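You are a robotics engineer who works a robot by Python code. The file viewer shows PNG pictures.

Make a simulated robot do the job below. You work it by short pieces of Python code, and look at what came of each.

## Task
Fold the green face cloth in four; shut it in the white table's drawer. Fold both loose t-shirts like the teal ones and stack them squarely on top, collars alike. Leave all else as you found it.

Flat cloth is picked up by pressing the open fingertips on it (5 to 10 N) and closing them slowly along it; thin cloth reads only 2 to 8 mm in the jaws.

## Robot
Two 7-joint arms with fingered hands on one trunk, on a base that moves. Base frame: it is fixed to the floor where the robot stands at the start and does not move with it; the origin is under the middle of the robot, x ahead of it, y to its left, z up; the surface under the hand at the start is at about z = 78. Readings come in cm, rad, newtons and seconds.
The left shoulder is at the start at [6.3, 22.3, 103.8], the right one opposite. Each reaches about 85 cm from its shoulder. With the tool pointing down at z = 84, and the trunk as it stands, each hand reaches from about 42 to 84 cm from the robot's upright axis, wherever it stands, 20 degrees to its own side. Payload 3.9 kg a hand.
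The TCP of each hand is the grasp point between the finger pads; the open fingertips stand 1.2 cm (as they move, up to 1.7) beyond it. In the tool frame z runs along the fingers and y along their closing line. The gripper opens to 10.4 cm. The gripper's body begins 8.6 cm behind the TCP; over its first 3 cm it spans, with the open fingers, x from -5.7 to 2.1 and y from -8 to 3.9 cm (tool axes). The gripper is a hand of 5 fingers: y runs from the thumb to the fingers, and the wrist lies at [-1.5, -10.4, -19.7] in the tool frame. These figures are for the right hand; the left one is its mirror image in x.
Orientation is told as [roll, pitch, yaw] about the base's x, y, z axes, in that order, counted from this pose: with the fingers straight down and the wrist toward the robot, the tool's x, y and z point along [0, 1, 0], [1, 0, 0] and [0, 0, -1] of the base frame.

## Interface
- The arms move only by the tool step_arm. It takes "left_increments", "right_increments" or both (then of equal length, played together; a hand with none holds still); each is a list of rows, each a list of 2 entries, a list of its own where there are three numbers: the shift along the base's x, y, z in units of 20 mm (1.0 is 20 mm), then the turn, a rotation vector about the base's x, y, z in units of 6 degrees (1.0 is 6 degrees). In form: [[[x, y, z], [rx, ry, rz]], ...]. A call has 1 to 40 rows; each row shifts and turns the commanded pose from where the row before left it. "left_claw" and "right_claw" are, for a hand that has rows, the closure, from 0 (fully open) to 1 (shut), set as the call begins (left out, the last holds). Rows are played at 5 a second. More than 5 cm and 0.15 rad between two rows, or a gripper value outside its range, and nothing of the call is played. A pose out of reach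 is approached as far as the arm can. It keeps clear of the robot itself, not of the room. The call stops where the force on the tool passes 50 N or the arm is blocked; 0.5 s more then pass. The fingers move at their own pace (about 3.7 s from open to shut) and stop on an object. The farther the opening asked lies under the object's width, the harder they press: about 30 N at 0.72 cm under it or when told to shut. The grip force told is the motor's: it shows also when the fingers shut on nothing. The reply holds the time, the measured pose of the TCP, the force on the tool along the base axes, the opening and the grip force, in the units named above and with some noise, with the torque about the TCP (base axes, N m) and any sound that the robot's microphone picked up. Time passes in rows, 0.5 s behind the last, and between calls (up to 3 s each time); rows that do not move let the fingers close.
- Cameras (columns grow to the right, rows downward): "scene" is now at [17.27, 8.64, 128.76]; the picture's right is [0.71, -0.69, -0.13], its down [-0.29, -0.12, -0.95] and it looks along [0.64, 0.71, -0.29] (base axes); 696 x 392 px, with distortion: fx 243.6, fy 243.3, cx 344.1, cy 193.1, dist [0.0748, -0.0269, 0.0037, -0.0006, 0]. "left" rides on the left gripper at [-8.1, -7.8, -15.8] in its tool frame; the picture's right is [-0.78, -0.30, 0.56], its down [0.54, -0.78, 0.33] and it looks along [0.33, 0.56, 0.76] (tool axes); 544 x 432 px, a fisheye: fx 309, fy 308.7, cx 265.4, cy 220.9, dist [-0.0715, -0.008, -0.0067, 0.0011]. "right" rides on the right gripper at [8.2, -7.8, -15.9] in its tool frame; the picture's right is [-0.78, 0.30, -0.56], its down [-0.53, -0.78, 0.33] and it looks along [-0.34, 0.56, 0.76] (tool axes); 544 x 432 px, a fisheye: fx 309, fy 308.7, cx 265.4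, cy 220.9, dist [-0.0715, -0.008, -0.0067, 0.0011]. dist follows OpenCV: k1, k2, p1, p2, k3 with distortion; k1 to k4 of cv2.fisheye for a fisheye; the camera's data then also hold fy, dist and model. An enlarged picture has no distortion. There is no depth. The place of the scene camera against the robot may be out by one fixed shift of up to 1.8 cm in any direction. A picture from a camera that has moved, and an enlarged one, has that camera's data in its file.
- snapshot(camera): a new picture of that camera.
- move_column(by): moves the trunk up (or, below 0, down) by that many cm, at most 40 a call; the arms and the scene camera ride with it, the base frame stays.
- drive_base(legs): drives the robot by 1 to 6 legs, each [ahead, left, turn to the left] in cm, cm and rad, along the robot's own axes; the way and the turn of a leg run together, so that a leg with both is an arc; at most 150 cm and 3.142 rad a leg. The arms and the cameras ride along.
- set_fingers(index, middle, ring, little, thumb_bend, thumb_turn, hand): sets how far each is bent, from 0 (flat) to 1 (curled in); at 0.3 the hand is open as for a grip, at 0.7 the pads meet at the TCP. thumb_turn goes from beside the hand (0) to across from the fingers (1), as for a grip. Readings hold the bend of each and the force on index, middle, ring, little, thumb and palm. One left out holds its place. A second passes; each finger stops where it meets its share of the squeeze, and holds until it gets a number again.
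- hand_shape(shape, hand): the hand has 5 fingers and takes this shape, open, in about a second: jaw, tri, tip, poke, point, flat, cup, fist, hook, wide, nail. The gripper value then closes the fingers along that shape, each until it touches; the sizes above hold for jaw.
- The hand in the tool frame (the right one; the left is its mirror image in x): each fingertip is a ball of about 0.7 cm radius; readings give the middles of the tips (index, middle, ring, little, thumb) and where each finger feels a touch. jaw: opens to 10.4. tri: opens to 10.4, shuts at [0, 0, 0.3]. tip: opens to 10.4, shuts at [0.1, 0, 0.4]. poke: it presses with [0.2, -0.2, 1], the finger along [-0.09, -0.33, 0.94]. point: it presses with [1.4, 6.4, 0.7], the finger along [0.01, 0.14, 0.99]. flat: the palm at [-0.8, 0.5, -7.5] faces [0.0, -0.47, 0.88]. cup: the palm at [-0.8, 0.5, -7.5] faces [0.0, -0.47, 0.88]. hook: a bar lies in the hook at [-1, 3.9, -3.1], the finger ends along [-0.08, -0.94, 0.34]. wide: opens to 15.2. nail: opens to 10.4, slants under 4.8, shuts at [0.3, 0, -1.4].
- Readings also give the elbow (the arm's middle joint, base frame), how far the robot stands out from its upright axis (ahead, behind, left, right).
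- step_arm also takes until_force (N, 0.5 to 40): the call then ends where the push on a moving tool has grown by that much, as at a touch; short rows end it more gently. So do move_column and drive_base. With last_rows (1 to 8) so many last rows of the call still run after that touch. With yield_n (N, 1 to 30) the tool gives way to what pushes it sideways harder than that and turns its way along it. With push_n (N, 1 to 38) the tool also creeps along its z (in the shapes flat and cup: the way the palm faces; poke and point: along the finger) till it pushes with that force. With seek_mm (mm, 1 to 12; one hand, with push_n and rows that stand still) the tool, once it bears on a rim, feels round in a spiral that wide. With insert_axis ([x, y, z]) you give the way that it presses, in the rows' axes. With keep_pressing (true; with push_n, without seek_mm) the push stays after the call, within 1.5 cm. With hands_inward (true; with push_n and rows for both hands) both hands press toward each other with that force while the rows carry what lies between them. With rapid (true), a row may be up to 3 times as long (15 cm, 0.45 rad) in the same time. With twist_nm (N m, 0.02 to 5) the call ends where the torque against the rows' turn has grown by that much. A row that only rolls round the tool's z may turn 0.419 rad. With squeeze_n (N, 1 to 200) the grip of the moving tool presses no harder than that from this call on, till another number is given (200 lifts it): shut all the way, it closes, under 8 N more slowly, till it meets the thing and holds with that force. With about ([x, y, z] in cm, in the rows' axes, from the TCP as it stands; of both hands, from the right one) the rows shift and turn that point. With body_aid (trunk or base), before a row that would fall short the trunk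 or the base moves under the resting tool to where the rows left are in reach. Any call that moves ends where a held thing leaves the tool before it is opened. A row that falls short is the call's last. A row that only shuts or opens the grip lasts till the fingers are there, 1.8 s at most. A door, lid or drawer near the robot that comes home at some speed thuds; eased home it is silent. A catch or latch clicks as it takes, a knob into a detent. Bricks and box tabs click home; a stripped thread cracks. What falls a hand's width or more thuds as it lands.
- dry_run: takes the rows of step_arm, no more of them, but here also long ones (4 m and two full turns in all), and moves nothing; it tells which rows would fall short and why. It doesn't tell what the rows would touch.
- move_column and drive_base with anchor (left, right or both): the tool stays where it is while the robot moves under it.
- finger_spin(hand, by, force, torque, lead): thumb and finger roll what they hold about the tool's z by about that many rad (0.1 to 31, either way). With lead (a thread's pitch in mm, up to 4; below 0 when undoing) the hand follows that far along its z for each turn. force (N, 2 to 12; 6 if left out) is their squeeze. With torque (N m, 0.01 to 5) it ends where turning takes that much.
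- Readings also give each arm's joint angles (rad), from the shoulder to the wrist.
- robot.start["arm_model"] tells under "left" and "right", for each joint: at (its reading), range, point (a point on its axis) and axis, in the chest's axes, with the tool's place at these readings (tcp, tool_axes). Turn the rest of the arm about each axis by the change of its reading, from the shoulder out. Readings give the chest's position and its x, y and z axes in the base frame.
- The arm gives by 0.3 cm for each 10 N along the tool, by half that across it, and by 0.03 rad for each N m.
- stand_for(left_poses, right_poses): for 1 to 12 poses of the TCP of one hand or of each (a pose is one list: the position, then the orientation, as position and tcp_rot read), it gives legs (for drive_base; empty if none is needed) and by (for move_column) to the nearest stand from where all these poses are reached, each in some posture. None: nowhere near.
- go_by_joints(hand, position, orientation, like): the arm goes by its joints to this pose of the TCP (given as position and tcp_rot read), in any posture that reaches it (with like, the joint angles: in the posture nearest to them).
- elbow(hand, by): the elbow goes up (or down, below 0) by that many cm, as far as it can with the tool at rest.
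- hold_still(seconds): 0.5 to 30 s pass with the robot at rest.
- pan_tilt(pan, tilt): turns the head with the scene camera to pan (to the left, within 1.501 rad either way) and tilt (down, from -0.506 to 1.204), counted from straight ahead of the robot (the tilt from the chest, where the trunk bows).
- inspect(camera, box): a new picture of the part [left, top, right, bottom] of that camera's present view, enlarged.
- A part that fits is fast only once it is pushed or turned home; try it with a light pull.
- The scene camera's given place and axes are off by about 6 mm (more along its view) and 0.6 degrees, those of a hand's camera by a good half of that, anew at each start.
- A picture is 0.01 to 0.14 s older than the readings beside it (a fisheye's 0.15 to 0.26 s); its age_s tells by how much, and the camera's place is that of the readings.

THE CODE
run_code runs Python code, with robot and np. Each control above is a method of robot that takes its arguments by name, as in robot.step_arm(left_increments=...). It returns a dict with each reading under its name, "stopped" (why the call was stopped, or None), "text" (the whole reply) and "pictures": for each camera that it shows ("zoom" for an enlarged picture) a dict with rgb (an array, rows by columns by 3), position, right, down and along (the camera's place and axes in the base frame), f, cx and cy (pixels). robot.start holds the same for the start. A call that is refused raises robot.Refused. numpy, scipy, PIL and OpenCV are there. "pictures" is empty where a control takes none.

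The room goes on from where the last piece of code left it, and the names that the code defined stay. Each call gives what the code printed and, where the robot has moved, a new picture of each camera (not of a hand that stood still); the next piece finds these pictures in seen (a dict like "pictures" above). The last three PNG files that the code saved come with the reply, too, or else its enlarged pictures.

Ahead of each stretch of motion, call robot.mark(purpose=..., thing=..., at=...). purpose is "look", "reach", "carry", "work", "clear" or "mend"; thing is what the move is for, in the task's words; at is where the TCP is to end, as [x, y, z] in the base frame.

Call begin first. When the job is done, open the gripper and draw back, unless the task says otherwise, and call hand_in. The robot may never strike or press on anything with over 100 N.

Request:
begin()

```text
The code runs in /workdir/runs/start0.
time_s: 0.0
left_position: [33.37, 38.99, 97.32]
left_tcp_rot: [-0.002, 0.004, 0.002]
left_force: [0.0, 0.0, 0.0]
left_ft_torque: [0.0, 0.0, 0.0]
left_finger_gap: 10.37
left_grip_force: 0.1
left_shape: jaw
left_bend: [0.3, 0.3, 0.3, 0.3, 0.3, 0.97]
left_finger forces: [0.1, 0.1, 0.0, 0.0, 0.1, 0.0]
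left_fingertips: [[-0.64, 5.92, 0.33], [1.1, 5.9, 0.32], [2.8, 5.99, -0.05], [4.29, 5.67, -1.91], [0.04, -5.93, 0.21]]
left_joint angles: [-0.099, 1.309, 1.058, 2.356, 1.538, -1.763, 0.562]
left_elbow: [5.3, 54.4, 97.0]
right_position: [52.29, 4.07, 93.11]
right_tcp_rot: [0.0, 0.002, 0.0]
right_force: [0.0, 0.0, 0.0]
right_ft_torque: [0.0, 0.0, 0.0]
right_finger_gap: 10.37
right_grip_force: 0.1
right_shape: jaw
right_bend: [0.3, 0.3, 0.3, 0.3, 0.3, 0.97]
right_finger forces: [0.0, 0.0, 0.0, 0.0, 0.1, 0.1]
right_fingertips: [[0.6, 5.77, 0.34], [-1.09, 5.87, 0.36], [-2.74, 5.98, 0.0], [-4.33, 5.67, -1.86], [0.01, -5.95, 0.2]]
right_joint angles: [1.738, 0.183, -1.264, 1.721, -2.206, 1.792, -1.78]
right_elbow: [38.8, -26.4, 103.9]
trunk travel left (down, up): [-16.4, 22.7]
robot x, y, heading: [0.31, 0.28, -0.0]
stands out: [60.0, 43.0, 62.0, 32.0]
chest position: [2.45, 0.21, 104.48]
chest axes: [[0.9828, -0.0004, -0.1847], [0.0, 1.0, -0.002], [0.1847, 0.002, 0.9828]]
head pan, tilt: [0.805, 0.162]
at 0 s; pictures: scene, right, left
```

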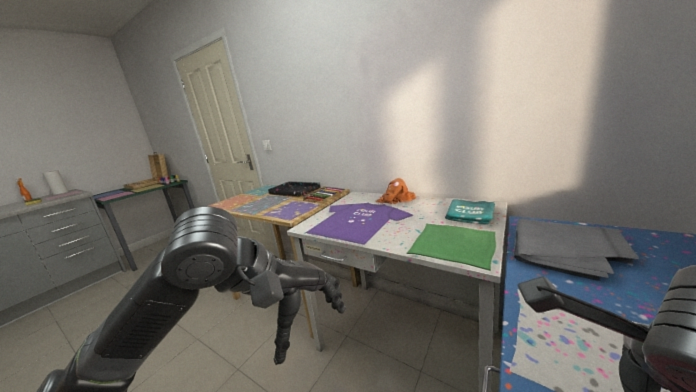

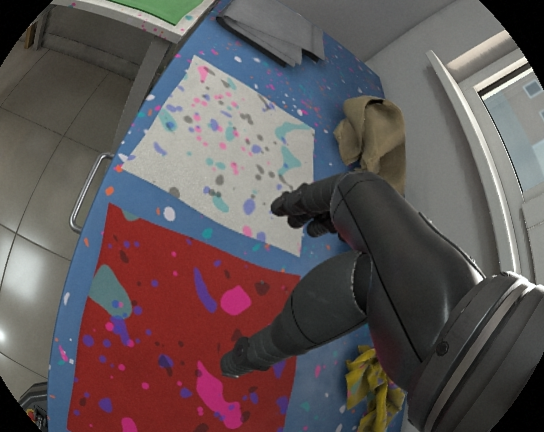

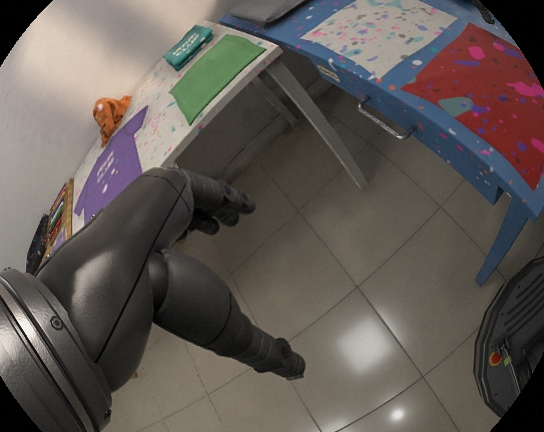

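```python
print(robot.start.keys())
for k,v in robot.start.items():
    if k not in ('pictures','text'): print(k,v)
for k,p in robot.start['pictures'].items():
    print(k,{a:(b if a!='rgb' else b.shape) for a,b in p.items()})
r=robot.inspect(camera='scene',box=[280,160,520,295])
print(r['text'])
z=r['pictures']['zoom']
print({a:(b if a!='rgb' else b.shape) for a,b in z.items()})
r=robot.inspect(camera='scene',box=[430,180,510,240])
r=robot.inspect(camera='scene',box=[290,170,430,290])
```

```text
dict_keys(['stopped', 'text', 'time_s', 'left_position', 'left_tcp_rot', 'left_force', 'left_ft_torque', 'left_finger_gap', 'left_grip_force', 'left_shape', 'left_bend', 'left_finger forces', 'left_fingertips', 'left_joint angles', 'left_elbow', 'right_position', 'right_tcp_rot', 'right_force', 'right_ft_torque', 'right_finger_gap', 'right_grip_force', 'right_shape', 'right_bend', 'right_finger forces', 'right_fingertips', 'right_joint angles', 'right_elbow', 'trunk travel left (down, up)', 'robot x, y, heading', 'stands out', 'chest position', 'chest axes', 'head pan, tilt', 'pictures', 'arm_model'])
stopped None
time_s 0.0
left_position [33.37, 38.99, 97.32]
left_tcp_rot [-0.002, 0.004, 0.002]
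left_force [0.0, 0.0, 0.0]
left_ft_torque [0.0, 0.0, 0.0]
left_finger_gap 10.37
left_grip_force 0.1
left_shape jaw
left_bend [0.3, 0.3, 0.3, 0.3, 0.3, 0.97]
left_finger forces [0.1, 0.1, 0.0, 0.0, 0.1, 0.0]
left_fingertips [[-0.64, 5.92, 0.33], [1.1, 5.9, 0.32], [2.8, 5.99, -0.05], [4.29, 5.67, -1.91], [0.04, -5.93, 0.21]]
left_joint angles [-0.099, 1.309, 1.058, 2.356, 1.538, -1.763, 0.562]
left_elbow [5.3, 54.4, 97.0]
right_position [52.29, 4.07, 93.11]
right_tcp_rot [0.0, 0.002, 0.0]
right_force [0.0, 0.0, 0.0]
right_ft_torque [0.0, 0.0, 0.0]
right_finger_gap 10.37
right_grip_force 0.1
right_shape jaw
right_bend [0.3, 0.3, 0.3, 0.3, 0.3, 0.97]
right_finger forces [0.0, 0.0, 0.0, 0.0, 0.1, 0.1]
right_fingertips [[0.6, 5.77, 0.34], [-1.09, 5.87, 0.36], [-2.74, 5.98, 0.0], [-4.33, 5.67, -1.86], [0.01, -5.95, 0.2]]
right_joint angles [1.738, 0.183, -1.264, 1.721, -2.206, 1.792, -1.78]
right_elbow [38.8, -26.4, 103.9]
trunk travel left (down, up) [-16.4, 22.7]
robot x, y, heading [0.31, 0.28, -0.0]
stands out [60.0, 43.0, 62.0, 32.0]
chest position [2.45, 0.21, 104.48]
chest axes [[0.9828, -0.0004, -0.1847], [0.0, 1.0, -0.002], [0.1847, 0.002, 0.9828]]
head pan, tilt [0.805, 0.162]
arm_model {'left': {'at': [-0.09948, 1.3083, 1.05837, 2.35672, 1.53798, -1.76226, 0.56252], 'range': [[-1.15192, 2.96706], [-0.40143, 2.56563], [-2.56563, 2.56563], [0.03491, 2.51327], [-2.86234, 2.86234], [-2.00713, 2.00713], [-3.00197, 3.00197]], 'point': [[3.86, 15.14, 0.07], [3.85, 22.09, 0.09], [3.6, 31.59, -2.43], [4.15, 54.2, -6.73], [9.0, 50.8, 1.18], [17.66, 40.02, 16.39], [21.72, 40.03, 12.68]], 'axis': [[0.0004, -1.0, -0.002], [0.9952, 0.0006, -0.0981], [0.0258, -0.9662, 0.2563], [0.8209, -0.1258, -0.557], [-0.4214, 0.5247, -0.7397], [-0.3582, -0.8456, -0.3957], [-0.7376, -0.0035, 0.6752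]], 'slides': [False, False, False, False, False, False, False], 'tcp': [31.54, 38.59, -1.09], 'tool_axes': [[-0.0022, 1.0, 0.0028], [0.9832, 0.0016, 0.1828], [0.1828, 0.0031, -0.9832]]}, 'right': {'at': [1.73852, 0.18309, -1.26309, 1.72055, -2.20575, 1.7928, -1.78006], 'range': [[-1.15192, 2.96706], [-0.40143, 2.56563], [-2.56563, 2.56563], [0.03491, 2.51327], [-2.86234, 2.86234], [-2.00713, 2.00713], [-3.00197, 3.00197]], 'point': [[3.87, -15.57, 0.01], [3.87, -22.52, 0.0], [13.4, -24.3, 1.62], [35.86, -26.61, 6.06], [37.56, -17.46, 9.4], [37.02, 2.14, 15.6], [41.09, 2.15, 11.9]], 'axis': [[0.0004, -1.0, -0.002], [0.1682, 0.002, -0.9858], [0.9694, -0.182, 0.165], [-0.2145, -0.2997, 0.9296], [-0.0262, 0.9532, 0.3013], [-0.6589, 0.2102, -0.7223], [0.7391, 0.0023, -0.6735]], 'slides': [False, False, False, False, False, False, False], 'tcp': [50.94, 3.7, -1.85], 'tool_axes': [[0.0, 1.0, 0.0034], [0.9827, -0.0006, 0.185], [0.185, 0.0034, -0.9827]]}}
scene {'position': array([ 17.27,   8.64, 128.76]), 'right': array([ 0.7077, -0.6941, -0.1316]), 'down': array([-0.2927, -0.1186, -0.9488]), 'along': array([ 0.643 ,  0.71  , -0.2871]), 'f': 243.6, 'cx': 344.1, 'cy': 193.1, 'fy': 243.3, 'dist': array([ 0.0748, -0.0269,  0.0037, -0.0006,  0.    ]), 'model': 'radial', 'age_s': 0.064, 'rgb': (392, 696, 3)}
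right {'position': array([ 44.39,  12.21, 109.01]), 'right': array([ 0.2957, -0.7759,  0.5572]), 'down': array([-0.7778, -0.5342, -0.331 ]), 'along': array([ 0.5545, -0.3355, -0.7615]), 'f': 309.0, 'cx': 265.4, 'cy': 220.9, 'fy': 308.7, 'dist': array([-0.0715, -0.008 , -0.0067,  0.0011]), 'model': 'fisheye', 'age_s': 0.191, 'rgb': (432, 544, 3)}
left {'position': array([ 25.6 ,  31.03, 113.15]), 'right': array([-0.2972, -0.7771, -0.5547]), 'down': array([-0.7785,  0.5336, -0.3305]), 'along': array([ 0.5528,  0.3337, -0.7636]), 'f': 309.0, 'cx': 265.4, 'cy': 220.9, 'fy': 308.7, 'dist': array([-0.0715, -0.008 , -0.0067,  0.0011]), 'model': 'fisheye', 'age_s': 0.245, 'rgb': (432, 544, 3)}
2.93 times; it has an f, cx and cy of its own
{'position': array([ 17.27,   8.64, 128.76]), 'right': array([ 0.7077, -0.6941, -0.1316]), 'down': array([-0.2927, -0.1186, -0.9488]), 'along': array([ 0.643 ,  0.71  , -0.2871]), 'f': 712.6, 'cx': 191.1, 'cy': 96.7, 'age_s': 0.064, 'rgb': (390, 696, 3)}
at 0 s; pictures: 002_zoom.png, 003_zoom.png, 004_zoom.png
```

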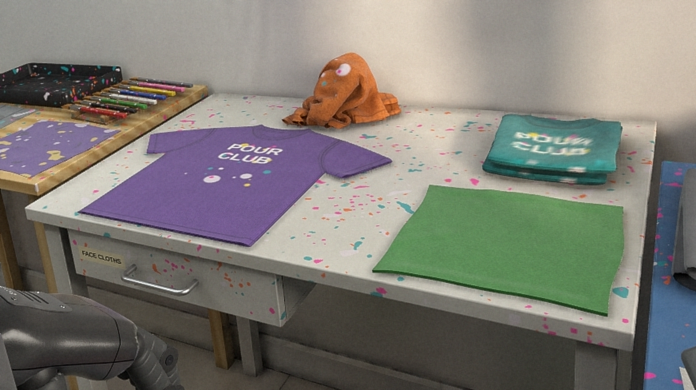

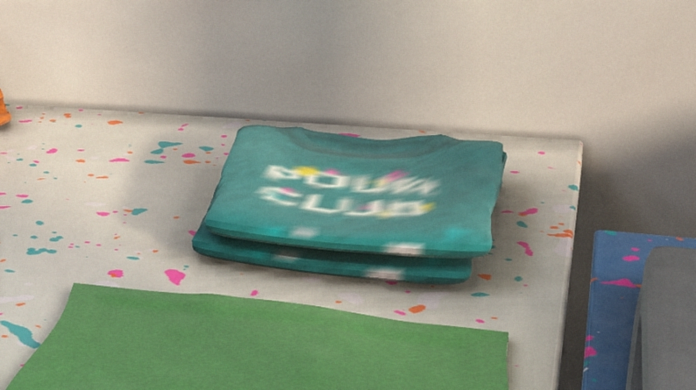

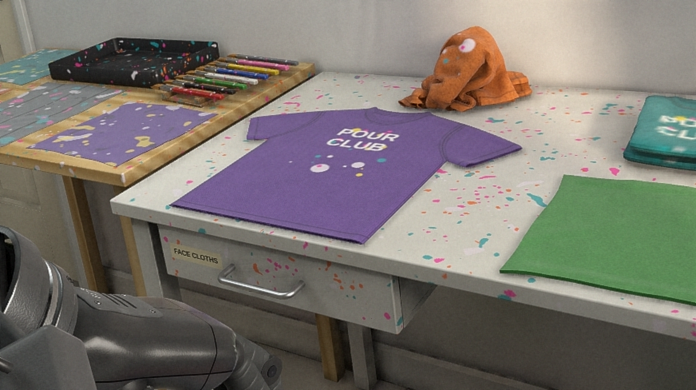

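```python
import numpy as np, cv2
from PIL import Image
from scipy.spatial.transform import Rotation as Rot
def rays(p,uv):
    uv=np.array(uv,float).reshape(-1,2)
    K=np.array([[p['f'],0,p['cx']],[0,p.get('fy',p['f']),p['cy']],[0,0,1]])
    if p.get('model')=='fisheye':
        n=cv2.fisheye.undistortPoints(uv.reshape(-1,1,2),K,np.array(p['dist'],float)).reshape(-1,2)
    elif p.get('model')=='radial':
        n=cv2.undistortPointsIter(uv.reshape(-1,1,2),K,np.array(p['dist'],float),None,None,(3,100,1e-9)).reshape(-1,2)
    else:
        n=(uv-[p['cx'],p['cy']])/p['f']
    return n[:,:1]*p['right']+n[:,1:]*p['down']+p['along']
def onz(p,uv,z):
    d=rays(p,uv); t=(z-p['position'][2])/d[:,2]
    return p['position']+d*t[:,None]
def proj(p,X):
    X=np.array(X,float).reshape(-1,3)-p['position']
    c=np.stack([X@p['right'],X@p['down'],X@p['along']],1)
    K=np.array([[p['f'],0,p['cx']],[0,p.get('fy',p['f']),p['cy']],[0,0,1]])
    if p.get('model')=='fisheye':
        r=np.hypot(c[:,0],c[:,1]); th=np.arctan2(r,c[:,2]); k=p['dist']
        td=th*(1+k[0]*th**2+k[1]*th**4+k[2]*th**6+k[3]*th**8)
        s=td/np.maximum(r,1e-9)
        out=np.stack([K[0,0]*c[:,0]*s+K[0,2],K[1,1]*c[:,1]*s+K[1,2]],1)
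        out[th>1.35]=-1e4
        return out
    x=c[:,0]/c[:,2];y=c[:,1]/c[:,2]
    r2=x*x+y*y
    if p.get('model')=='radial':
        k1,k2,p1,p2,k3=p['dist']
        ra=1+k1*r2+k2*r2**2+k3*r2**3
        x,y=x*ra+2*p1*x*y+p2*(r2+2*x*x), y*ra+p1*(r2+2*y*y)+2*p2*x*y
    out=np.stack([K[0,0]*x+K[0,2],K[1,1]*y+K[1,2]],1)
    out[(c[:,2]<=0)|((r2>3.2)&(p.get('model')=='radial'))]=-1e4
    return out
def tri(obs):
    A=np.zeros((3,3));b=np.zeros(3)
    for p,uv in obs:
        d=rays(p,uv)[0]; d/=np.linalg.norm(d); M=np.eye(3)-np.outer(d,d); A+=M; b+=M@p['position']
    X=np.linalg.solve(A,b)
    return X,[np.round(proj(p,X)[0]-uv,1) for p,uv in obs]
np.set_printoptions(precision=2,suppress=True,linewidth=160)
S0=robot.start['pictures']
z0=z
print(onz(z0,[[26,208],[637,337],[656,120],[212,94]],78))
r=robot.inspect(camera='scene',box=[372,172,422,208])
r=robot.inspect(camera='right',box=[200,0,420,220])
r=robot.inspect(camera='left',box=[60,0,340,230])
```

```text
[[ 71.61 115.51  78.  ]
 [ 89.95  25.99  78.  ]
 [154.87  40.47  78.  ]
 [134.71 130.54  78.  ]]
at 0 s; pictures: 005_zoom.png, 006_zoom.png, 007_zoom.png
```

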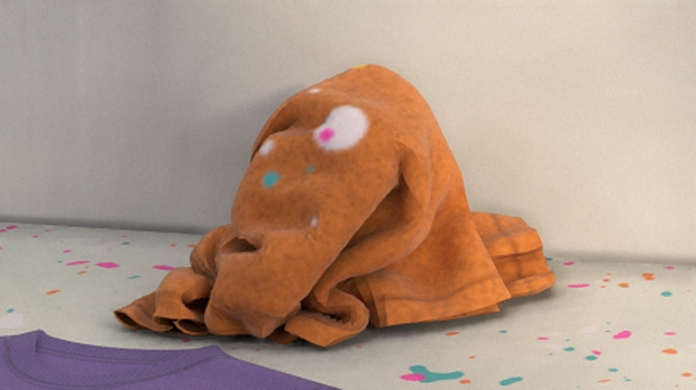

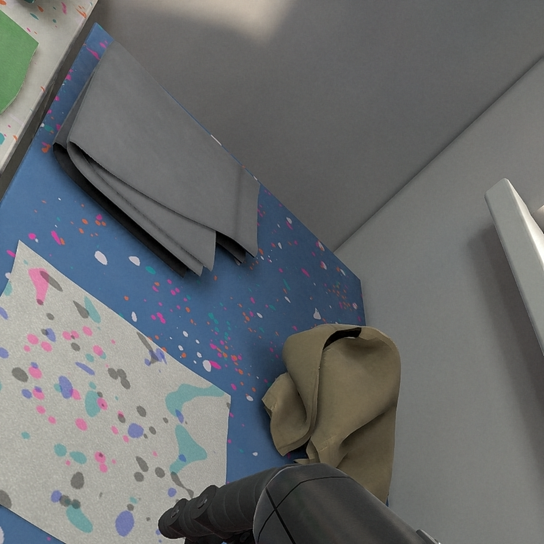

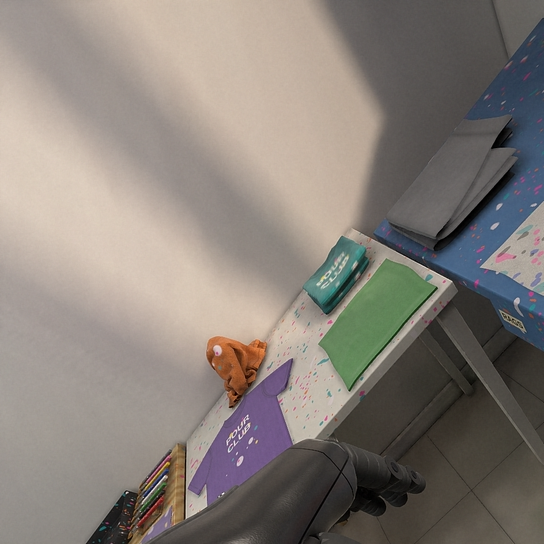

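```python
zl=r['pictures']['zoom']
r=robot.inspect(camera='left',box=[150,10,300,130]); zl2=r['pictures']['zoom']
r=robot.inspect(camera='scene',box=[400,180,540,290]); zs2=r['pictures']['zoom']
r=robot.inspect(camera='right',box=[60,0,260,120]); zr2=r['pictures']['zoom']
```

```text
at 0 s; pictures: 008_zoom.png, 009_zoom.png, 010_zoom.png
```

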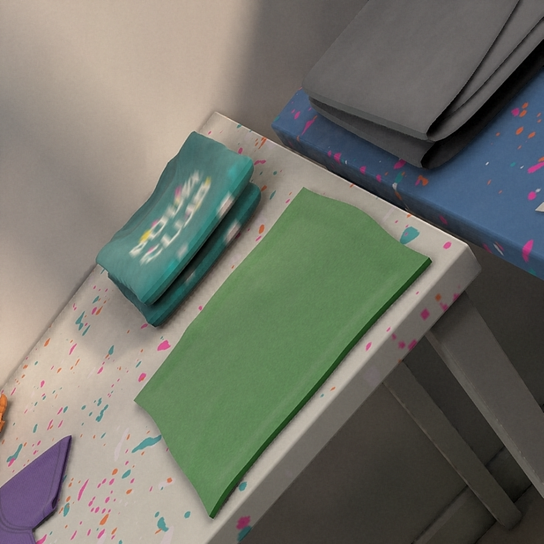

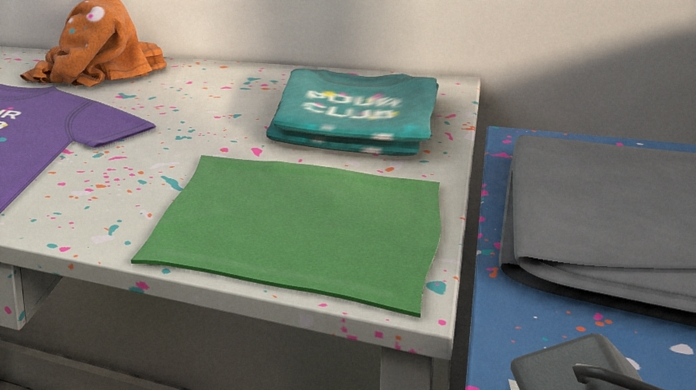

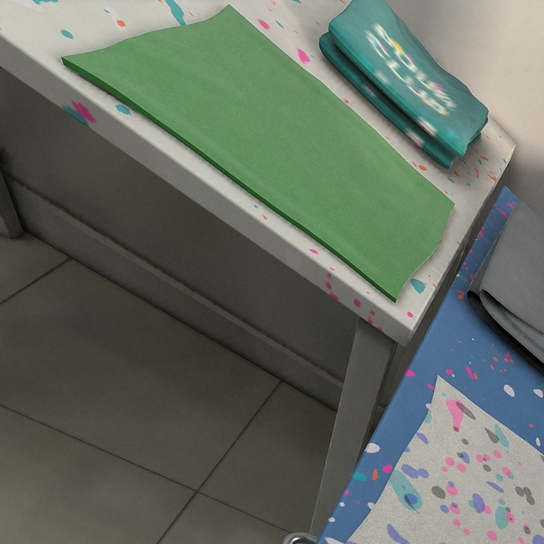

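```python
for name,a,b,c in [('gNR',(431,260),(421,312),(396,298)),('gNL',(210,513),(131,260),(62,57)),('gFL',(134,400),(202,155),(229,4)),('gFR',(303,187),(440,182),(455,204)),('tNR',(469,246),(451,339),(412,331)),('tFR',(216,111),(480,78),(516,144))]:
    print(name,tri([(zl2,a),(zs2,b),(zr2,c)]))
```

```text
gNR (array([94.78, 30.18, 76.56]), [array([0.4, 0.1]), array([-1.4,  0.6]), array([ 1.1, -0.5])])
gNL (array([87.43, 55.85, 77.52]), [array([4.5, 2. ]), array([-0.9, -1.9]), array([-0.2, -3.3])])
gFL (array([114.67,  62.07,  77.13]), [array([2.4, 1.6]), array([-0.3, -0.5]), array([ 0.1, -2.7])])
gFR (array([121.65,  36.02,  76.67]), [array([1.7, 2. ]), array([ 0.8, -0. ]), array([ 0. , -2.3])])
tNR (array([93.39, 27.25, 75.79]), [array([2.2, 1.8]), array([-0.2, -0.2]), array([ 0.4, -2. ])])
tFR (array([158.38,  40.9 ,  76.32]), [array([0.3, 1.3]), array([2.6, 0.7]), array([-0.7, -2.4])])
at 0 s; pictures: none, as the robot has not moved
```

```python
robot.mark(purpose='look',thing='white table and the way to it',at=[52.3,4.1,93.1])
r=robot.pan_tilt(pan=0.15,tilt=0.55)
print(r['text'])
s=robot.snapshot(camera='scene')['pictures']['scene']; S1=s
def ortho(p,z,xr,yr,sc=4,T=None):
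    # top view: up = +x, left = +y ; T maps (u,v)->world
    xs=np.arange(xr[1],xr[0],-1/sc); ys=np.arange(yr[1],yr[0],-1/sc)
    X,Y=np.meshgrid(xs,ys,indexing='ij')
    P=np.stack([X.ravel(),Y.ravel(),np.full(X.size,z)],1)
    if T is not None: P=T(P)
    uv=proj(p,P).astype(np.float32).reshape(X.shape+(2,))
    return cv2.remap(p['rgb'],uv[...,0],uv[...,1],cv2.INTER_CUBIC)
def grid(im,xr,yr,sc,step=10,col=(255,255,0),alpha=0.35):
    im=np.ascontiguousarray(im); o=im.copy()
    for x in np.arange(np.ceil(xr[0]/step)*step,xr[1],step):
        r_=int(round((xr[1]-x)*sc)); cv2.line(o,(0,r_),(im.shape[1],r_),col,1)
    for y in np.arange(np.ceil(yr[0]/step)*step,yr[1],step):
        c=int(round((yr[1]-y)*sc)); cv2.line(o,(c,0),(c,im.shape[0]),col,1)
    im=cv2.addWeighted(o,alpha,im,1-alpha,0)
    for x in np.arange(np.ceil(xr[0]/step)*step,xr[1],step):
        r_=int(round((xr[1]-x)*sc)); cv2.putText(im,'%g'%x,(2,r_-2),0,0.4,(255,0,0),1)
    for y in np.arange(np.ceil(yr[0]/step)*step,yr[1],step):
        c=int(round((yr[1]-y)*sc)); cv2.putText(im,'%g'%y,(c+2,12),0,0.4,(255,0,0),1)
    return im
def save(im,n): Image.fromarray(im).save(n)
save(grid(ortho(s,77,(0,180),(-80,160),4),(0,180),(-80,160),4,20),'o1.png')
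save(grid(ortho(z0,76,(60,180),(0,160),6),(60,180),(0,160),6,10),'o2.png')
```

```text
time_s: 1.4
left_position: [33.35, 38.98, 97.34]
left_tcp_rot: [-0.002, 0.004, 0.002]
left_force: [0.1, 0.1, 0.0]
left_ft_torque: [-0.01, 0.0, -0.01]
left_finger_gap: 10.37
left_grip_force: 0.1
left_shape: jaw
left_bend: [0.3, 0.3, 0.3, 0.3, 0.3, 0.97]
left_finger forces: [0.0, 0.0, 0.1, 0.0, 0.0, 0.0]
left_fingertips: [[-0.64, 5.92, 0.33], [1.1, 5.9, 0.32], [2.8, 5.99, -0.05], [4.29, 5.67, -1.91], [0.04, -5.93, 0.21]]
left_joint angles: [-0.099, 1.309, 1.059, 2.356, 1.539, -1.763, 0.564]
left_elbow: [5.3, 54.4, 97.0]
right_position: [52.31, 4.1, 93.1]
right_tcp_rot: [-0.002, 0.002, 0.0]
right_force: [0.1, 0.0, -0.1]
right_ft_torque: [0.0, -0.01, 0.0]
right_finger_gap: 10.37
right_grip_force: 0.0
right_shape: jaw
right_bend: [0.3, 0.3, 0.3, 0.3, 0.3, 0.97]
right_finger forces: [0.0, 0.0, 0.0, 0.0, 0.0, 0.0]
right_fingertips: [[0.6, 5.77, 0.34], [-1.09, 5.87, 0.36], [-2.74, 5.98, 0.0], [-4.33, 5.67, -1.86], [0.01, -5.95, 0.2]]
right_joint angles: [1.738, 0.182, -1.264, 1.717, -2.206, 1.792, -1.782]
right_elbow: [38.8, -26.3, 103.9]
trunk travel left (down, up): [-16.4, 22.7]
robot x, y, heading: [0.31, 0.28, -0.0]
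stands out: [60.0, 43.0, 62.0, 32.0]
chest position: [2.45, 0.21, 104.48]
chest axes: [[0.9828, -0.0004, -0.1847], [0.0, 1.0, -0.002], [0.1847, 0.002, 0.9828]]
head pan, tilt: [0.15, 0.55]
at 1 s; pictures: scene, o1.png, o2.png
```

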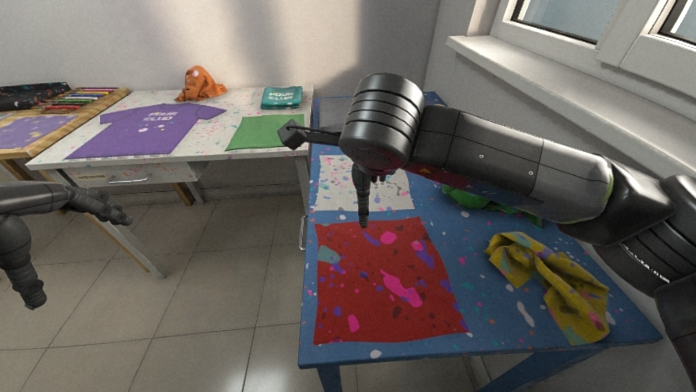

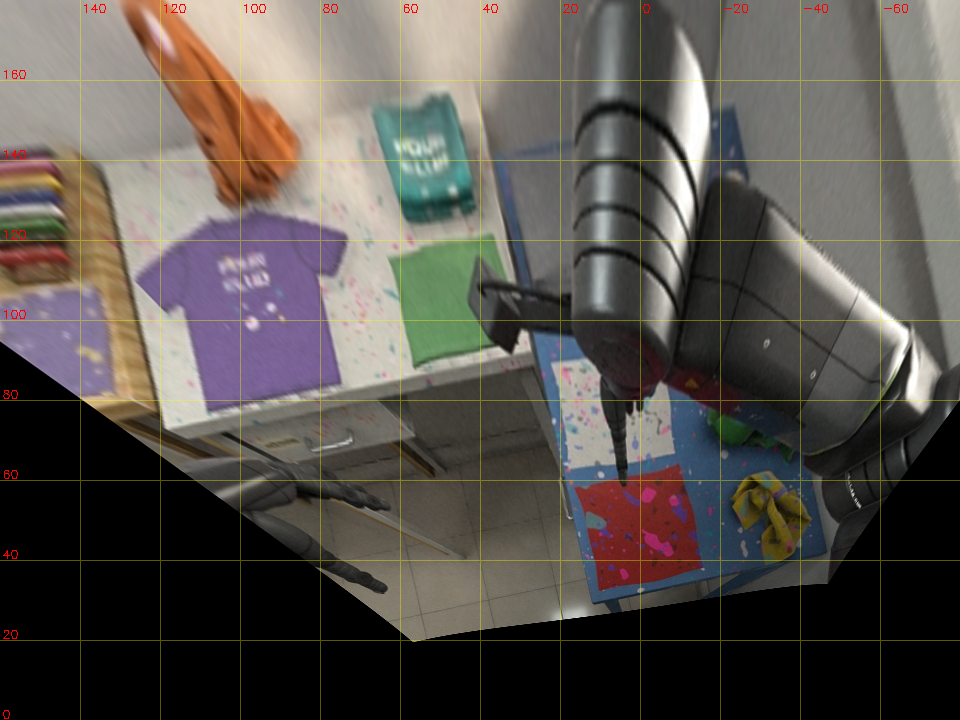

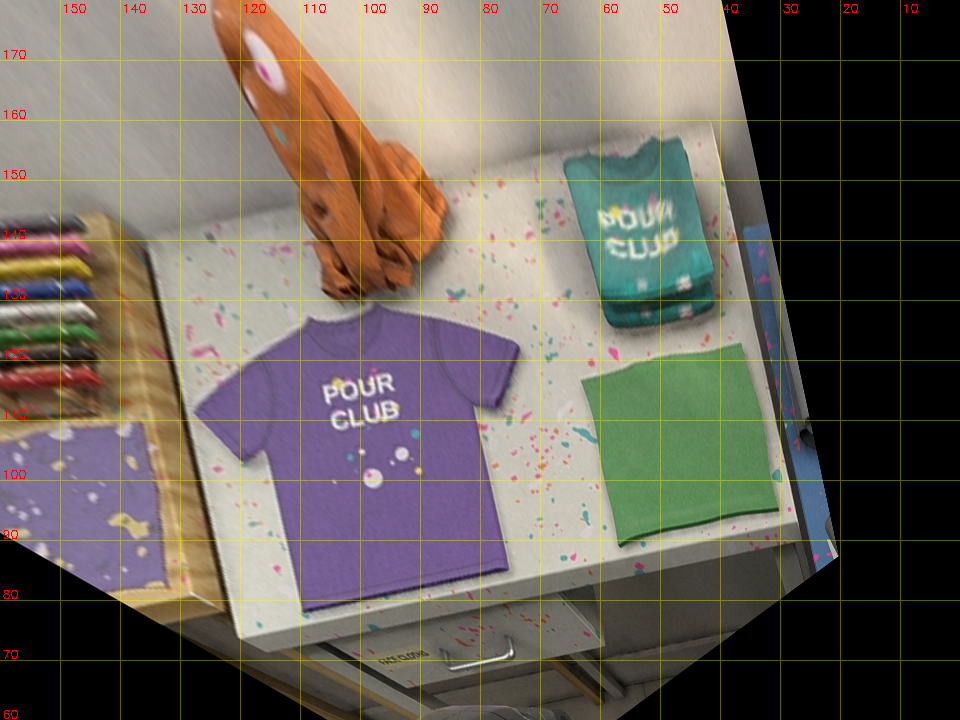

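```python
TH=0.211; O=np.array([93.4,27.3,0.]); 
RT=Rot.from_euler('z',TH).as_matrix()
def W(P): return np.array(P,float)@RT.T+O
def Tb(P): return (np.array(P,float)-O)@RT
R0=np.array([[0,1,0],[1,0,0],[0,0,-1.]]).T
def Rw(rpy): return Rot.from_euler('xyz',rpy).as_matrix()@R0
def RTool(roll=0,pitch=0,yaw=0): # degrees, in the table frame -> world matrix
    return RT@Rot.from_euler('xyz',[roll,pitch,yaw],degrees=True).as_matrix()@R0
def rpy_of(R): return Rot.from_matrix(R@R0.T).as_euler('xyz')
AM=robot.start['arm_model']
def rod(a,t):
    K=np.array([[0,-a[2],a[1]],[a[2],0,-a[0]],[-a[1],a[0],0]]); return np.eye(3)+np.sin(t)*K+(1-np.cos(t))*K@K
ARM={}
for h in ('left','right'):
    m=AM[h]; ax=np.array(m['axis']); ax/=np.linalg.norm(ax,axis=1)[:,None]
    ARM[h]=dict(q0=np.array(m['at']),rng=np.array(m['range']),pt=np.array(m['point']),ax=ax,tcp=np.array(m['tcp']),R=np.array(m['tool_axes']).T)
def fk(h,q):
    m=ARM[h]; R=np.eye(3); t=np.zeros(3); P=[];A=[]
    for i in range(7):
        P.append(R@m['pt'][i]+t); A.append(R@m['ax'][i])
        Ri=rod(m['ax'][i],q[i]-m['q0'][i]); t=R@(m['pt'][i]-Ri@m['pt'][i])+t; R=R@Ri
    return R@m['tcp']+t,R@m['R'],np.array(P),np.array(A)
def ik(h,p,R,q,it=80,mar=0.05):
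    m=ARM[h]; q=np.array(q,float)
    for k in range(it):
        x,Rx,P,A=fk(h,q)
        e=np.r_[p-x,30*Rot.from_matrix(R@Rx.T).as_rotvec()]
        if np.linalg.norm(e)<0.05: break
        J=np.vstack([np.cross(A,x-P).T,30*A.T])
        free=np.ones(7)
        for _ in range(3):
            Jf=J*free
            dq=Jf.T@np.linalg.solve(Jf@Jf.T+4*np.eye(6),e)
            bad=((q+dq<m['rng'][:,0]+mar)&(dq<0)&(q<=m['rng'][:,0]+mar+1e-6))|((q+dq>m['rng'][:,1]-mar)&(dq>0)&(q>=m['rng'][:,1]-mar-1e-6))
            if not bad.any(): break
            free[bad]=0
        dq*=min(1,0.3/max(1e-9,np.abs(dq).max()))
        q=np.clip(q+dq,m['rng'][:,0]+mar,m['rng'][:,1]-mar)
    return q,np.linalg.norm(e)
for h in ('left','right'):
    x,Rx,P,A=fk(h,robot.start[h+'_joint angles']); print(h,P,np.linalg.norm(P[3]-P[1]),np.linalg.norm(P[5]-P[3]),Rx.T@(P[5]-x))
print('robot now in table frame',Tb([0,0,0]))
save(grid(ortho(z0,76,(-20,80),(-10,110),8,W),(-20,80),(-10,110),8,10),'o2.png')
save(grid(ortho(S1,77,(-90,70),(-70,110),5,W),(-90,70),(-70,110),5,10),'o1.png')
# base outline and blue table legs from the left camera
L=S0['left']
print('base rim',Tb(onz(L,[[478,330],[490,300],[515,270],[475,370],[490,405]],20)),onz(L,[[478,330],[490,300],[515,270],[475,370],[490,405]],20))
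print('legs',Tb(onz(L,[[482,285],[362,187],[294,127]],0)))
```

```text
left [[ 3.86 15.14  0.07]
 [ 3.85 22.09  0.09]
 [ 3.6  31.59 -2.42]
 [ 4.16 54.2  -6.71]
 [ 9.01 50.81  1.2 ]
 [17.67 40.03 16.41]
 [21.73 40.04 12.7 ]] 32.82764847559465 30.300608911685334 [  1.51 -10.45 -19.72]
right [[  3.87 -15.57   0.01]
 [  3.87 -22.52   0.  ]
 [ 13.4  -24.3    1.62]
 [ 35.86 -26.61   6.04]
 [ 37.56 -17.45   9.37]
 [ 37.02   2.15  15.55]
 [ 41.09   2.17  11.85]] 32.814810940041795 30.313688252594012 [ -1.5  -10.45 -19.73]
robot now in table frame [-97.05  -7.13   0.  ]
base rim [[-74.19  10.33  20.  ]
 [-70.08   1.95  20.  ]
 [-70.31 -10.48  20.  ]
 [-84.1   17.8   20.  ]
 [-99.8   19.52  20.  ]] [[18.69 21.86 20.  ]
 [24.47 14.53 20.  ]
 [26.85  2.33 20.  ]
 [ 7.43 27.09 20.  ]
 [-8.27 25.49 20.  ]]
legs [[-64.32  -2.54   0.  ]
 [  1.42   5.79   0.  ]
 [ 57.25   6.06   0.  ]]
at 1 s; pictures: o2.png, o1.png
```

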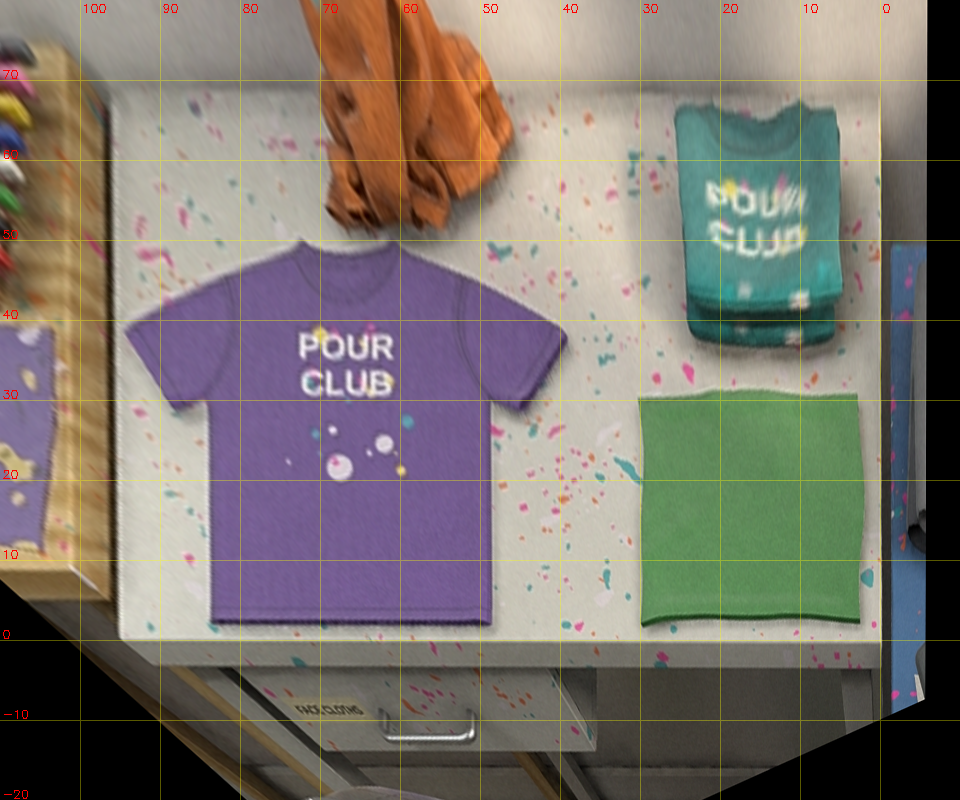

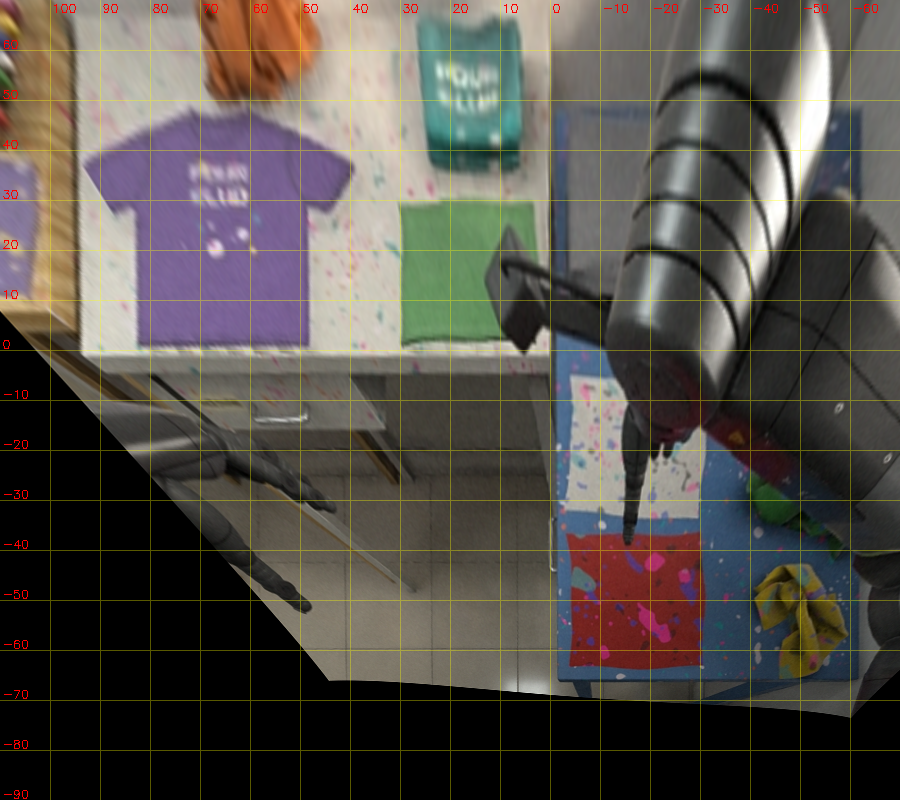

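```python
def reach(h,P,R,stand,cz=104.5,bow=0.186,cx=2.2,q=None,tries=6):
    # stand=(u,v,heading deg in table frame); P in table frame; R world
    b=W([stand[0],stand[1],0]); Rb=RT@Rot.from_euler('z',stand[2],degrees=True).as_matrix()
    Rc=Rb@Rot.from_euler('y',bow).as_matrix(); c=b+Rb@np.array([cx,0,cz])
    p=Rc.T@(W(P)-c); Rl=Rc.T@R
    best=None; rs=np.random.RandomState(0)
    q0=ARM[h]['q0'] if q is None else q
    for t in range(tries):
        qq,e=ik(h,p,Rl,q0+(rs.randn(7)*0.5 if t else 0))
        if best is None or e<best[1]: best=(qq,e)
        if e<0.1: break
    return best
for stand in [(-40,33,0),(-38,35,-15),(-42,35,-15)]:
  for cz,bow in [(104.5,.186),(114.5,.12)]:
    print(stand,cz)
    for h,v,yaw in [('right',5,40),('left',27,-40)]:
        for u,zz in [(4,77),(16,92),(28,78)]:
            q,e=reach(h,[u,v,zz],RTool(0,0,yaw),stand,cz,bow); print('  ',h,u,round(e,1),q)
def pose(P,R): return list(map(float,np.r_[W(P),rpy_of(R)]))
r=robot.stand_for(left_poses=[pose([4,27,77],RTool(0,0,-40)),pose([28,27,78],RTool(0,0,-40))],right_poses=[pose([4,5,77],RTool(0,0,40)),pose([28,5,78],RTool(0,0,40))])
print(r['text'])
```

```text
(-40, 33, 0) 104.5
   right 4 0.6 [ 2.36  1.28 -2.52  2.13 -1.76  0.54 -2.95]
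   right 16 4.9 [ 2.07  1.09 -1.73  1.83 -1.57  1.   -2.95]
   right 28 8.2 [ 1.92  0.83 -2.05  1.44 -1.7   0.54 -2.95]
   left 4 0.0 [ 1.07  0.26 -1.09  1.99  0.6  -1.52  0.64]
   left 16 9.2 [-1.1   2.52  1.42  1.87  1.39 -0.82  0.69]
   left 28 0.0 [ 1.36 -0.04 -0.86  0.87  0.8  -1.15 -0.03]
(-40, 33, 0) 114.5
   right 4 0.0 [ 1.5   1.28 -1.95  1.99 -2.    0.45 -2.95]
   right 16 3.8 [ 2.21  0.99 -2.36  1.83 -1.57  0.53 -2.95]
   right 28 4.9 [ 1.71  0.56 -2.52  0.96 -2.81 -0.4  -1.62]
   left 4 0.0 [ 0.5   0.08 -0.79  1.86  0.24 -1.42  0.19]
   left 16 0.0 [ 1.22  0.19 -1.    1.57  0.8  -1.39  0.4 ]
   left 28 0.0 [ 1.1  -0.2  -0.5   0.68  0.47 -1.01 -0.28]
(-38, 35, -15) 104.5
   right 4 1.6 [ 2.28  0.83 -2.52  2.01 -1.63  0.31 -2.95]
   right 16 7.0 [ 2.08  0.79 -1.8   1.71 -1.53  0.89 -2.95]
   right 28 9.9 [ 2.    0.45 -2.23  1.31 -1.54  0.38 -2.95]
   left 4 0.0 [ 0.93  0.45 -0.96  2.22  0.51 -1.67  0.79]
   left 16 0.1 [-1.1   2.52  1.46  1.84  1.32 -1.11  0.88]
   left 28 0.0 [ 1.18  0.32 -0.75  1.34  0.72 -1.31  0.2 ]
(-38, 35, -15) 114.5
   right 4 0.0 [ 1.93  0.76 -2.51  1.83 -1.75  0.14 -2.95]
   right 16 6.5 [ 1.93  0.77 -1.99  1.71 -1.68  0.64 -2.95]
   right 28 5.6 [ 1.65  0.24 -2.52  0.75 -2.81 -0.52 -1.58]
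   left 4 0.0 [ 0.25  0.09 -0.54  2.08  0.06 -1.51  0.16]
   left 16 0.0 [ 1.08  0.46 -0.86  1.87  0.73 -1.54  0.57]
   left 28 0.0 [ 0.82  0.05 -0.32  1.22  0.35 -1.24 -0.14]
(-42, 35, -15) 104.5
   right 4 2.5 [ 2.25  0.72 -2.51  1.9  -1.57  0.26 -2.95]
   right 16 8.3 [ 2.08  0.71 -1.83  1.59 -1.54  0.84 -2.95]
   right 28 11.6 [ 1.96  0.39 -2.21  1.18 -1.54  0.38 -2.95]
   left 4 0.0 [ 0.94  0.44 -0.89  2.11  0.54 -1.61  0.68]
   left 16 0.9 [-1.1   2.52  1.43  1.72  1.37 -1.04  0.76]
   left 28 0.0 [ 1.25  0.26 -0.73  1.12  0.75 -1.24  0.08]
(-42, 35, -15) 114.5
   right 4 1.2 [ 1.92  0.66 -2.52  1.73 -1.68  0.11 -2.95]
   right 16 7.8 [ 1.87  0.7  -1.92  1.6  -1.7   0.65 -2.95]
   right 28 6.8 [ 1.56  0.15 -2.52  0.49 -2.81 -0.63 -1.53]
   left 4 0.0 [ 0.33  0.08 -0.48  1.98  0.13 -1.48  0.11]
   left 16 0.0 [ 1.12  0.43 -0.84  1.72  0.76 -1.47  0.47]
   left 28 0.0 [ 0.95  0.05 -0.33  0.98  0.41 -1.14 -0.2 ]
legs: [[52.5, 52.5, 0.0]]
by: -10.0
at 1 s; pictures: scene
```

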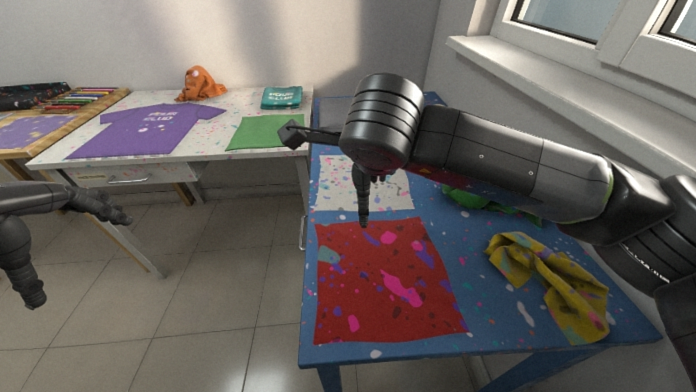

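```python
QN=np.array([0.9,0.4,-0.8,1.8,0.6,-1.4,0.5])
for stand in [(-40,33,0),(-38,35,-15),(-38,34,-20)]:
  for cz,bow in [(104.5,.186),(114.5,.12)]:
    print(stand,cz)
    for h,v,yaw in [('right',5,40),('left',27,-40)]:
        for u,zz in [(4,77),(16,92),(28,78)]:
            q,e=reach(h,[u,v,zz],RTool(0,0,yaw),stand,cz,bow,q=QN,tries=1); print('  ',h,u,round(e,1),q)
r=robot.inspect(camera='scene',box=[430,165,560,238])
```

```text
(-40, 33, 0) 104.5
   right 4 0.0 [ 0.54  1.2  -0.41  2.12  1.28 -1.08 -0.04]
   right 16 0.0 [ 1.22  0.82 -0.48  1.65  1.3  -1.61 -0.16]
   right 28 0.0 [ 1.25  0.57 -0.65  1.03  1.19 -1.26 -0.55]
   left 4 0.0 [ 0.97  0.2  -0.98  1.99  0.53 -1.59  0.54]
   left 16 0.0 [ 1.39  0.07 -0.79  1.54  0.81 -1.65  0.34]
   left 28 0.0 [ 1.36 -0.05 -0.85  0.87  0.8  -1.15 -0.04]
(-40, 33, 0) 114.5
   right 4 0.0 [ 0.39  1.15 -0.6   1.98  1.14 -0.83 -0.1 ]
   right 16 0.0 [ 0.94  0.88 -0.55  1.68  1.26 -1.35 -0.21]
   right 28 0.0 [ 1.08  0.52 -0.72  0.87  1.25 -1.06 -0.69]
   left 4 0.0 [ 0.74  0.25 -1.07  1.86  0.39 -1.33  0.5 ]
   left 16 0.0 [ 1.14  0.13 -0.89  1.57  0.72 -1.46  0.33]
   left 28 0.0 [ 1.19 -0.09 -0.91  0.68  0.81 -0.92 -0.13]
(-38, 35, -15) 104.5
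   right 4 0.0 [ 0.87  0.84 -0.64  1.96  1.23 -1.29 -0.19]
   right 16 0.0 [ 1.38  0.51 -0.65  1.45  1.26 -1.59 -0.28]
   right 28 0.0 [ 1.43  0.2  -0.76  0.64  1.21 -1.22 -0.75]
   left 4 0.0 [ 0.86  0.4  -0.89  2.22  0.46 -1.71  0.71]
   left 16 0.0 [ 1.29  0.33 -0.68  1.84  0.8  -1.8   0.51]
   left 28 0.0 [ 1.18  0.33 -0.76  1.34  0.73 -1.31  0.21]
(-38, 35, -15) 114.5
   right 4 0.0 [ 0.68  0.84 -0.78  1.83  1.14 -1.03 -0.3 ]
   right 16 0.0 [ 1.13  0.56 -0.72  1.48  1.23 -1.39 -0.34]
   right 28 0.0 [ 1.32  0.09 -0.78  0.32  1.29 -1.03 -1.01]
   left 4 0.0 [ 0.61  0.46 -0.98  2.08  0.28 -1.41  0.69]
   left 16 0.0 [ 1.02  0.4  -0.77  1.87  0.68 -1.59  0.5 ]
   left 28 0.0 [ 0.99  0.31 -0.82  1.22  0.68 -1.07  0.17]
(-38, 34, -20) 104.5
   right 4 0.0 [ 0.95  0.7  -0.72  1.89  1.19 -1.33 -0.2 ]
   right 16 0.0 [ 1.43  0.37 -0.7   1.36  1.24 -1.57 -0.3 ]
   right 28 0.0 [ 1.54 -0.02 -0.77  0.34  1.23 -1.17 -0.89]
   left 4 0.0 [ 0.8   0.52 -0.81  2.32  0.48 -1.72  0.75]
   left 16 0.0 [ 1.24  0.46 -0.61  1.94  0.84 -1.84  0.54]
   left 28 0.0 [ 1.12  0.47 -0.7   1.47  0.74 -1.33  0.24]
(-38, 34, -20) 114.5
   right 4 0.0 [ 0.76  0.7  -0.85  1.77  1.11 -1.08 -0.31]
   right 16 0.0 [ 1.19  0.42 -0.78  1.39  1.2  -1.38 -0.36]
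   right 28 1.2 [ 1.41 -0.1  -0.78  0.08  1.33 -0.97 -1.14]
   left 4 0.0 [ 0.54  0.57 -0.92  2.17  0.28 -1.41  0.74]
   left 16 0.0 [ 0.96  0.54 -0.7   1.97  0.71 -1.61  0.54]
   left 28 0.0 [ 0.92  0.45 -0.77  1.35  0.69 -1.1   0.22]
at 1 s; pictures: 016_zoom.png
```

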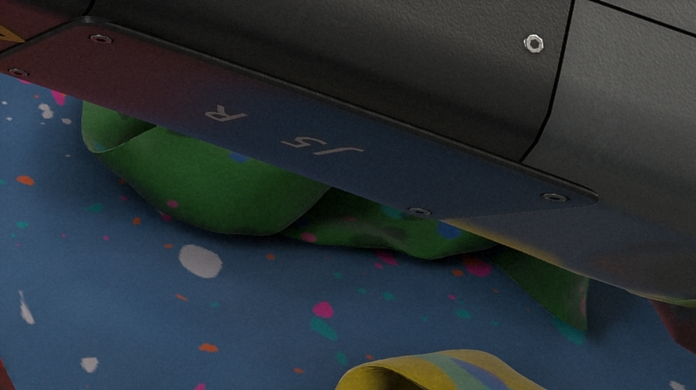

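```python
ST=dict(robot.start)
def upd(r):
    for k,v in r.items():
        if k not in('pictures','text'): ST[k]=v
    return r
def brief(r=None,hands=('left','right')):
    if r is not None and r.get('stopped'): print('STOPPED:',r['stopped'])
    if r is not None:
        extra=[l for l in r['text'].split('\n') if l.split(':')[0] not in r and l.strip()]
        if extra: print(' | '.join(extra))
        for k in r:
            if k not in robot.start and k not in('pictures',): print(k,r[k])
    for h in hands:
        Rm=RT.T@Rw(ST[h+'_tcp_rot'])@R0.T
        print(h[0].upper(),Tb(ST[h+'_position']),Rot.from_matrix(Rm).as_euler('xyz',degrees=True).round(0),'F',(np.array(ST[h+'_force'])@RT).round(1),'gap',ST[h+'_finger_gap'],'grip',ST[h+'_grip_force'],'ff',ST[h+'_finger forces'],'q',ST[h+'_joint angles'])
    x,y,a=ST['robot x, y, heading']; print('base',Tb([x,y,0])[:2],round(np.degrees(a-TH),1),'chest',ST['chest position'][2],round(-ST['chest axes'][0][2],3),'t',ST['time_s'])
def legs_to(wps):
    x,y,a=ST['robot x, y, heading']; out=[]
    for u,v,hd in wps:
        t=W([u,v,0]); a2=TH+np.radians(hd); th=a2-a
        d=np.array([t[0]-x,t[1]-y]); c,s=np.cos(-a-th/2),np.sin(-a-th/2)
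        k=1 if abs(th)<1e-6 else (th/2)/np.sin(th/2)
        out.append([float(k*(c*d[0]-s*d[1])),float(k*(s*d[0]+c*d[1])),float(th)]); x,y,a=t[0],t[1],a2
    return out
robot.mark(purpose='reach',thing='green face cloth',at=list(W([10,16,100])))
r=upd(robot.move_column(by=8)); brief(r)
lg=legs_to([(-92,34,0),(-42,34,0)]); print(lg)
r=upd(robot.drive_base(legs=lg)); brief(r); print(r['stands out'],r['chest position'])
r=upd(robot.pan_tilt(pan=0.0,tilt=0.65))
```

```text
L [-56.21  24.05 105.21] [ -0.   0. -12.] F [0.  0.2 0.2] gap 10.37 grip 0.1 ff [0.0, 0.1, 0.0, 0.0, 0.0, 0.1] q [0.169, 1.272, 0.649, 2.302, 1.426, -1.792, 0.548]
R [-45.06 -14.15 101.  ] [ -0.   0. -12.] F [-0.  -0.2  0.1] gap 10.37 grip 0.1 ff [0.1, 0.0, 0.0, 0.1, 0.0, 0.1] q [1.836, 0.208, -1.536, 1.614, -2.019, 1.531, -1.735]
base [-96.68  -6.92] -12.1 chest 112.8 0.081 t 3.0
[[0.34956300527368894, 41.266447552111266, 0.211], [50.000000000000014, -1.7763568394002505e-15, 0.0]]
L [ -9.37  72.46 105.37] [-0.  0.  0.] F [-0.  -0.1 -0.1] gap 10.37 grip 0.0 ff [0.0, 0.0, 0.2, 0.0, 0.0, 0.0] q [0.171, 1.278, 0.649, 2.302, 1.433, -1.794, 0.552]
R [  9.59  37.57 101.25] [-0. -0.  0.] F [-0.1  0.1 -0.2] gap 10.37 grip 0.1 ff [0.0, 0.0, 0.0, 0.1, 0.1, 0.0] q [1.838, 0.208, -1.536, 1.618, -2.021, 1.532, -1.731]
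base [-42.64  33.78] -0.3 chest 112.81 0.079 t 8.7
[60.0, 40.0, 62.0, 32.0] [44.08, 51.17, 112.81]
at 10 s; pictures: scene, right, left
```

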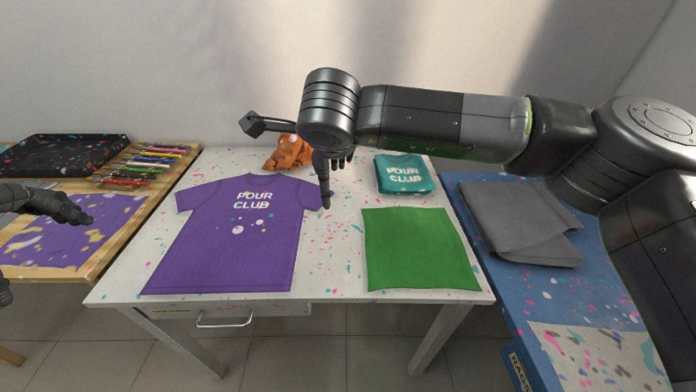

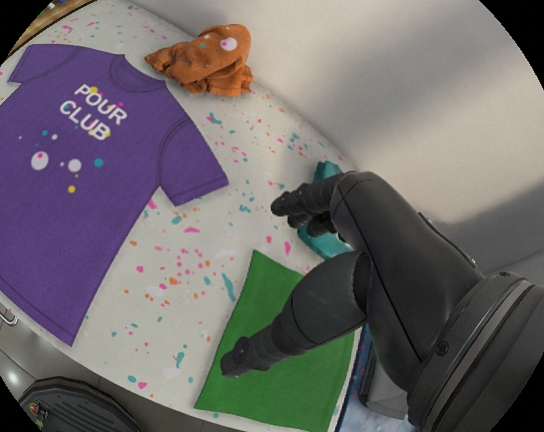

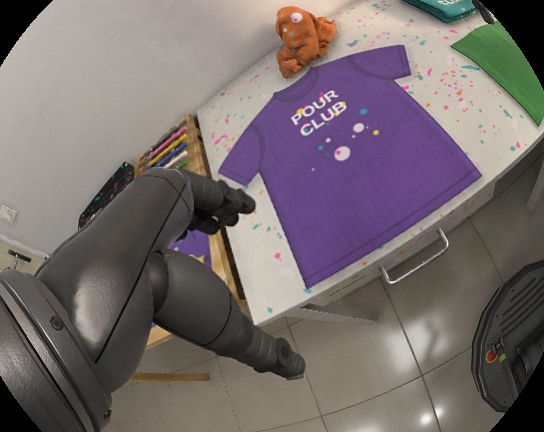

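```python
S2=dict(seen)
print(S2['scene']['position'],Tb(S2['scene']['position']))
xr=(-20,75);yr=(-10,105)
for k in ('scene','right','left'):
    save(grid(ortho(S2[k],76,xr,yr,8,W),xr,yr,8,10),'o_%s.png'%k)
```

```text
[ 58.14  54.22 132.82] [-28.84  33.71 132.82]
at 10 s; pictures: o_scene.png, o_right.png, o_left.png
```

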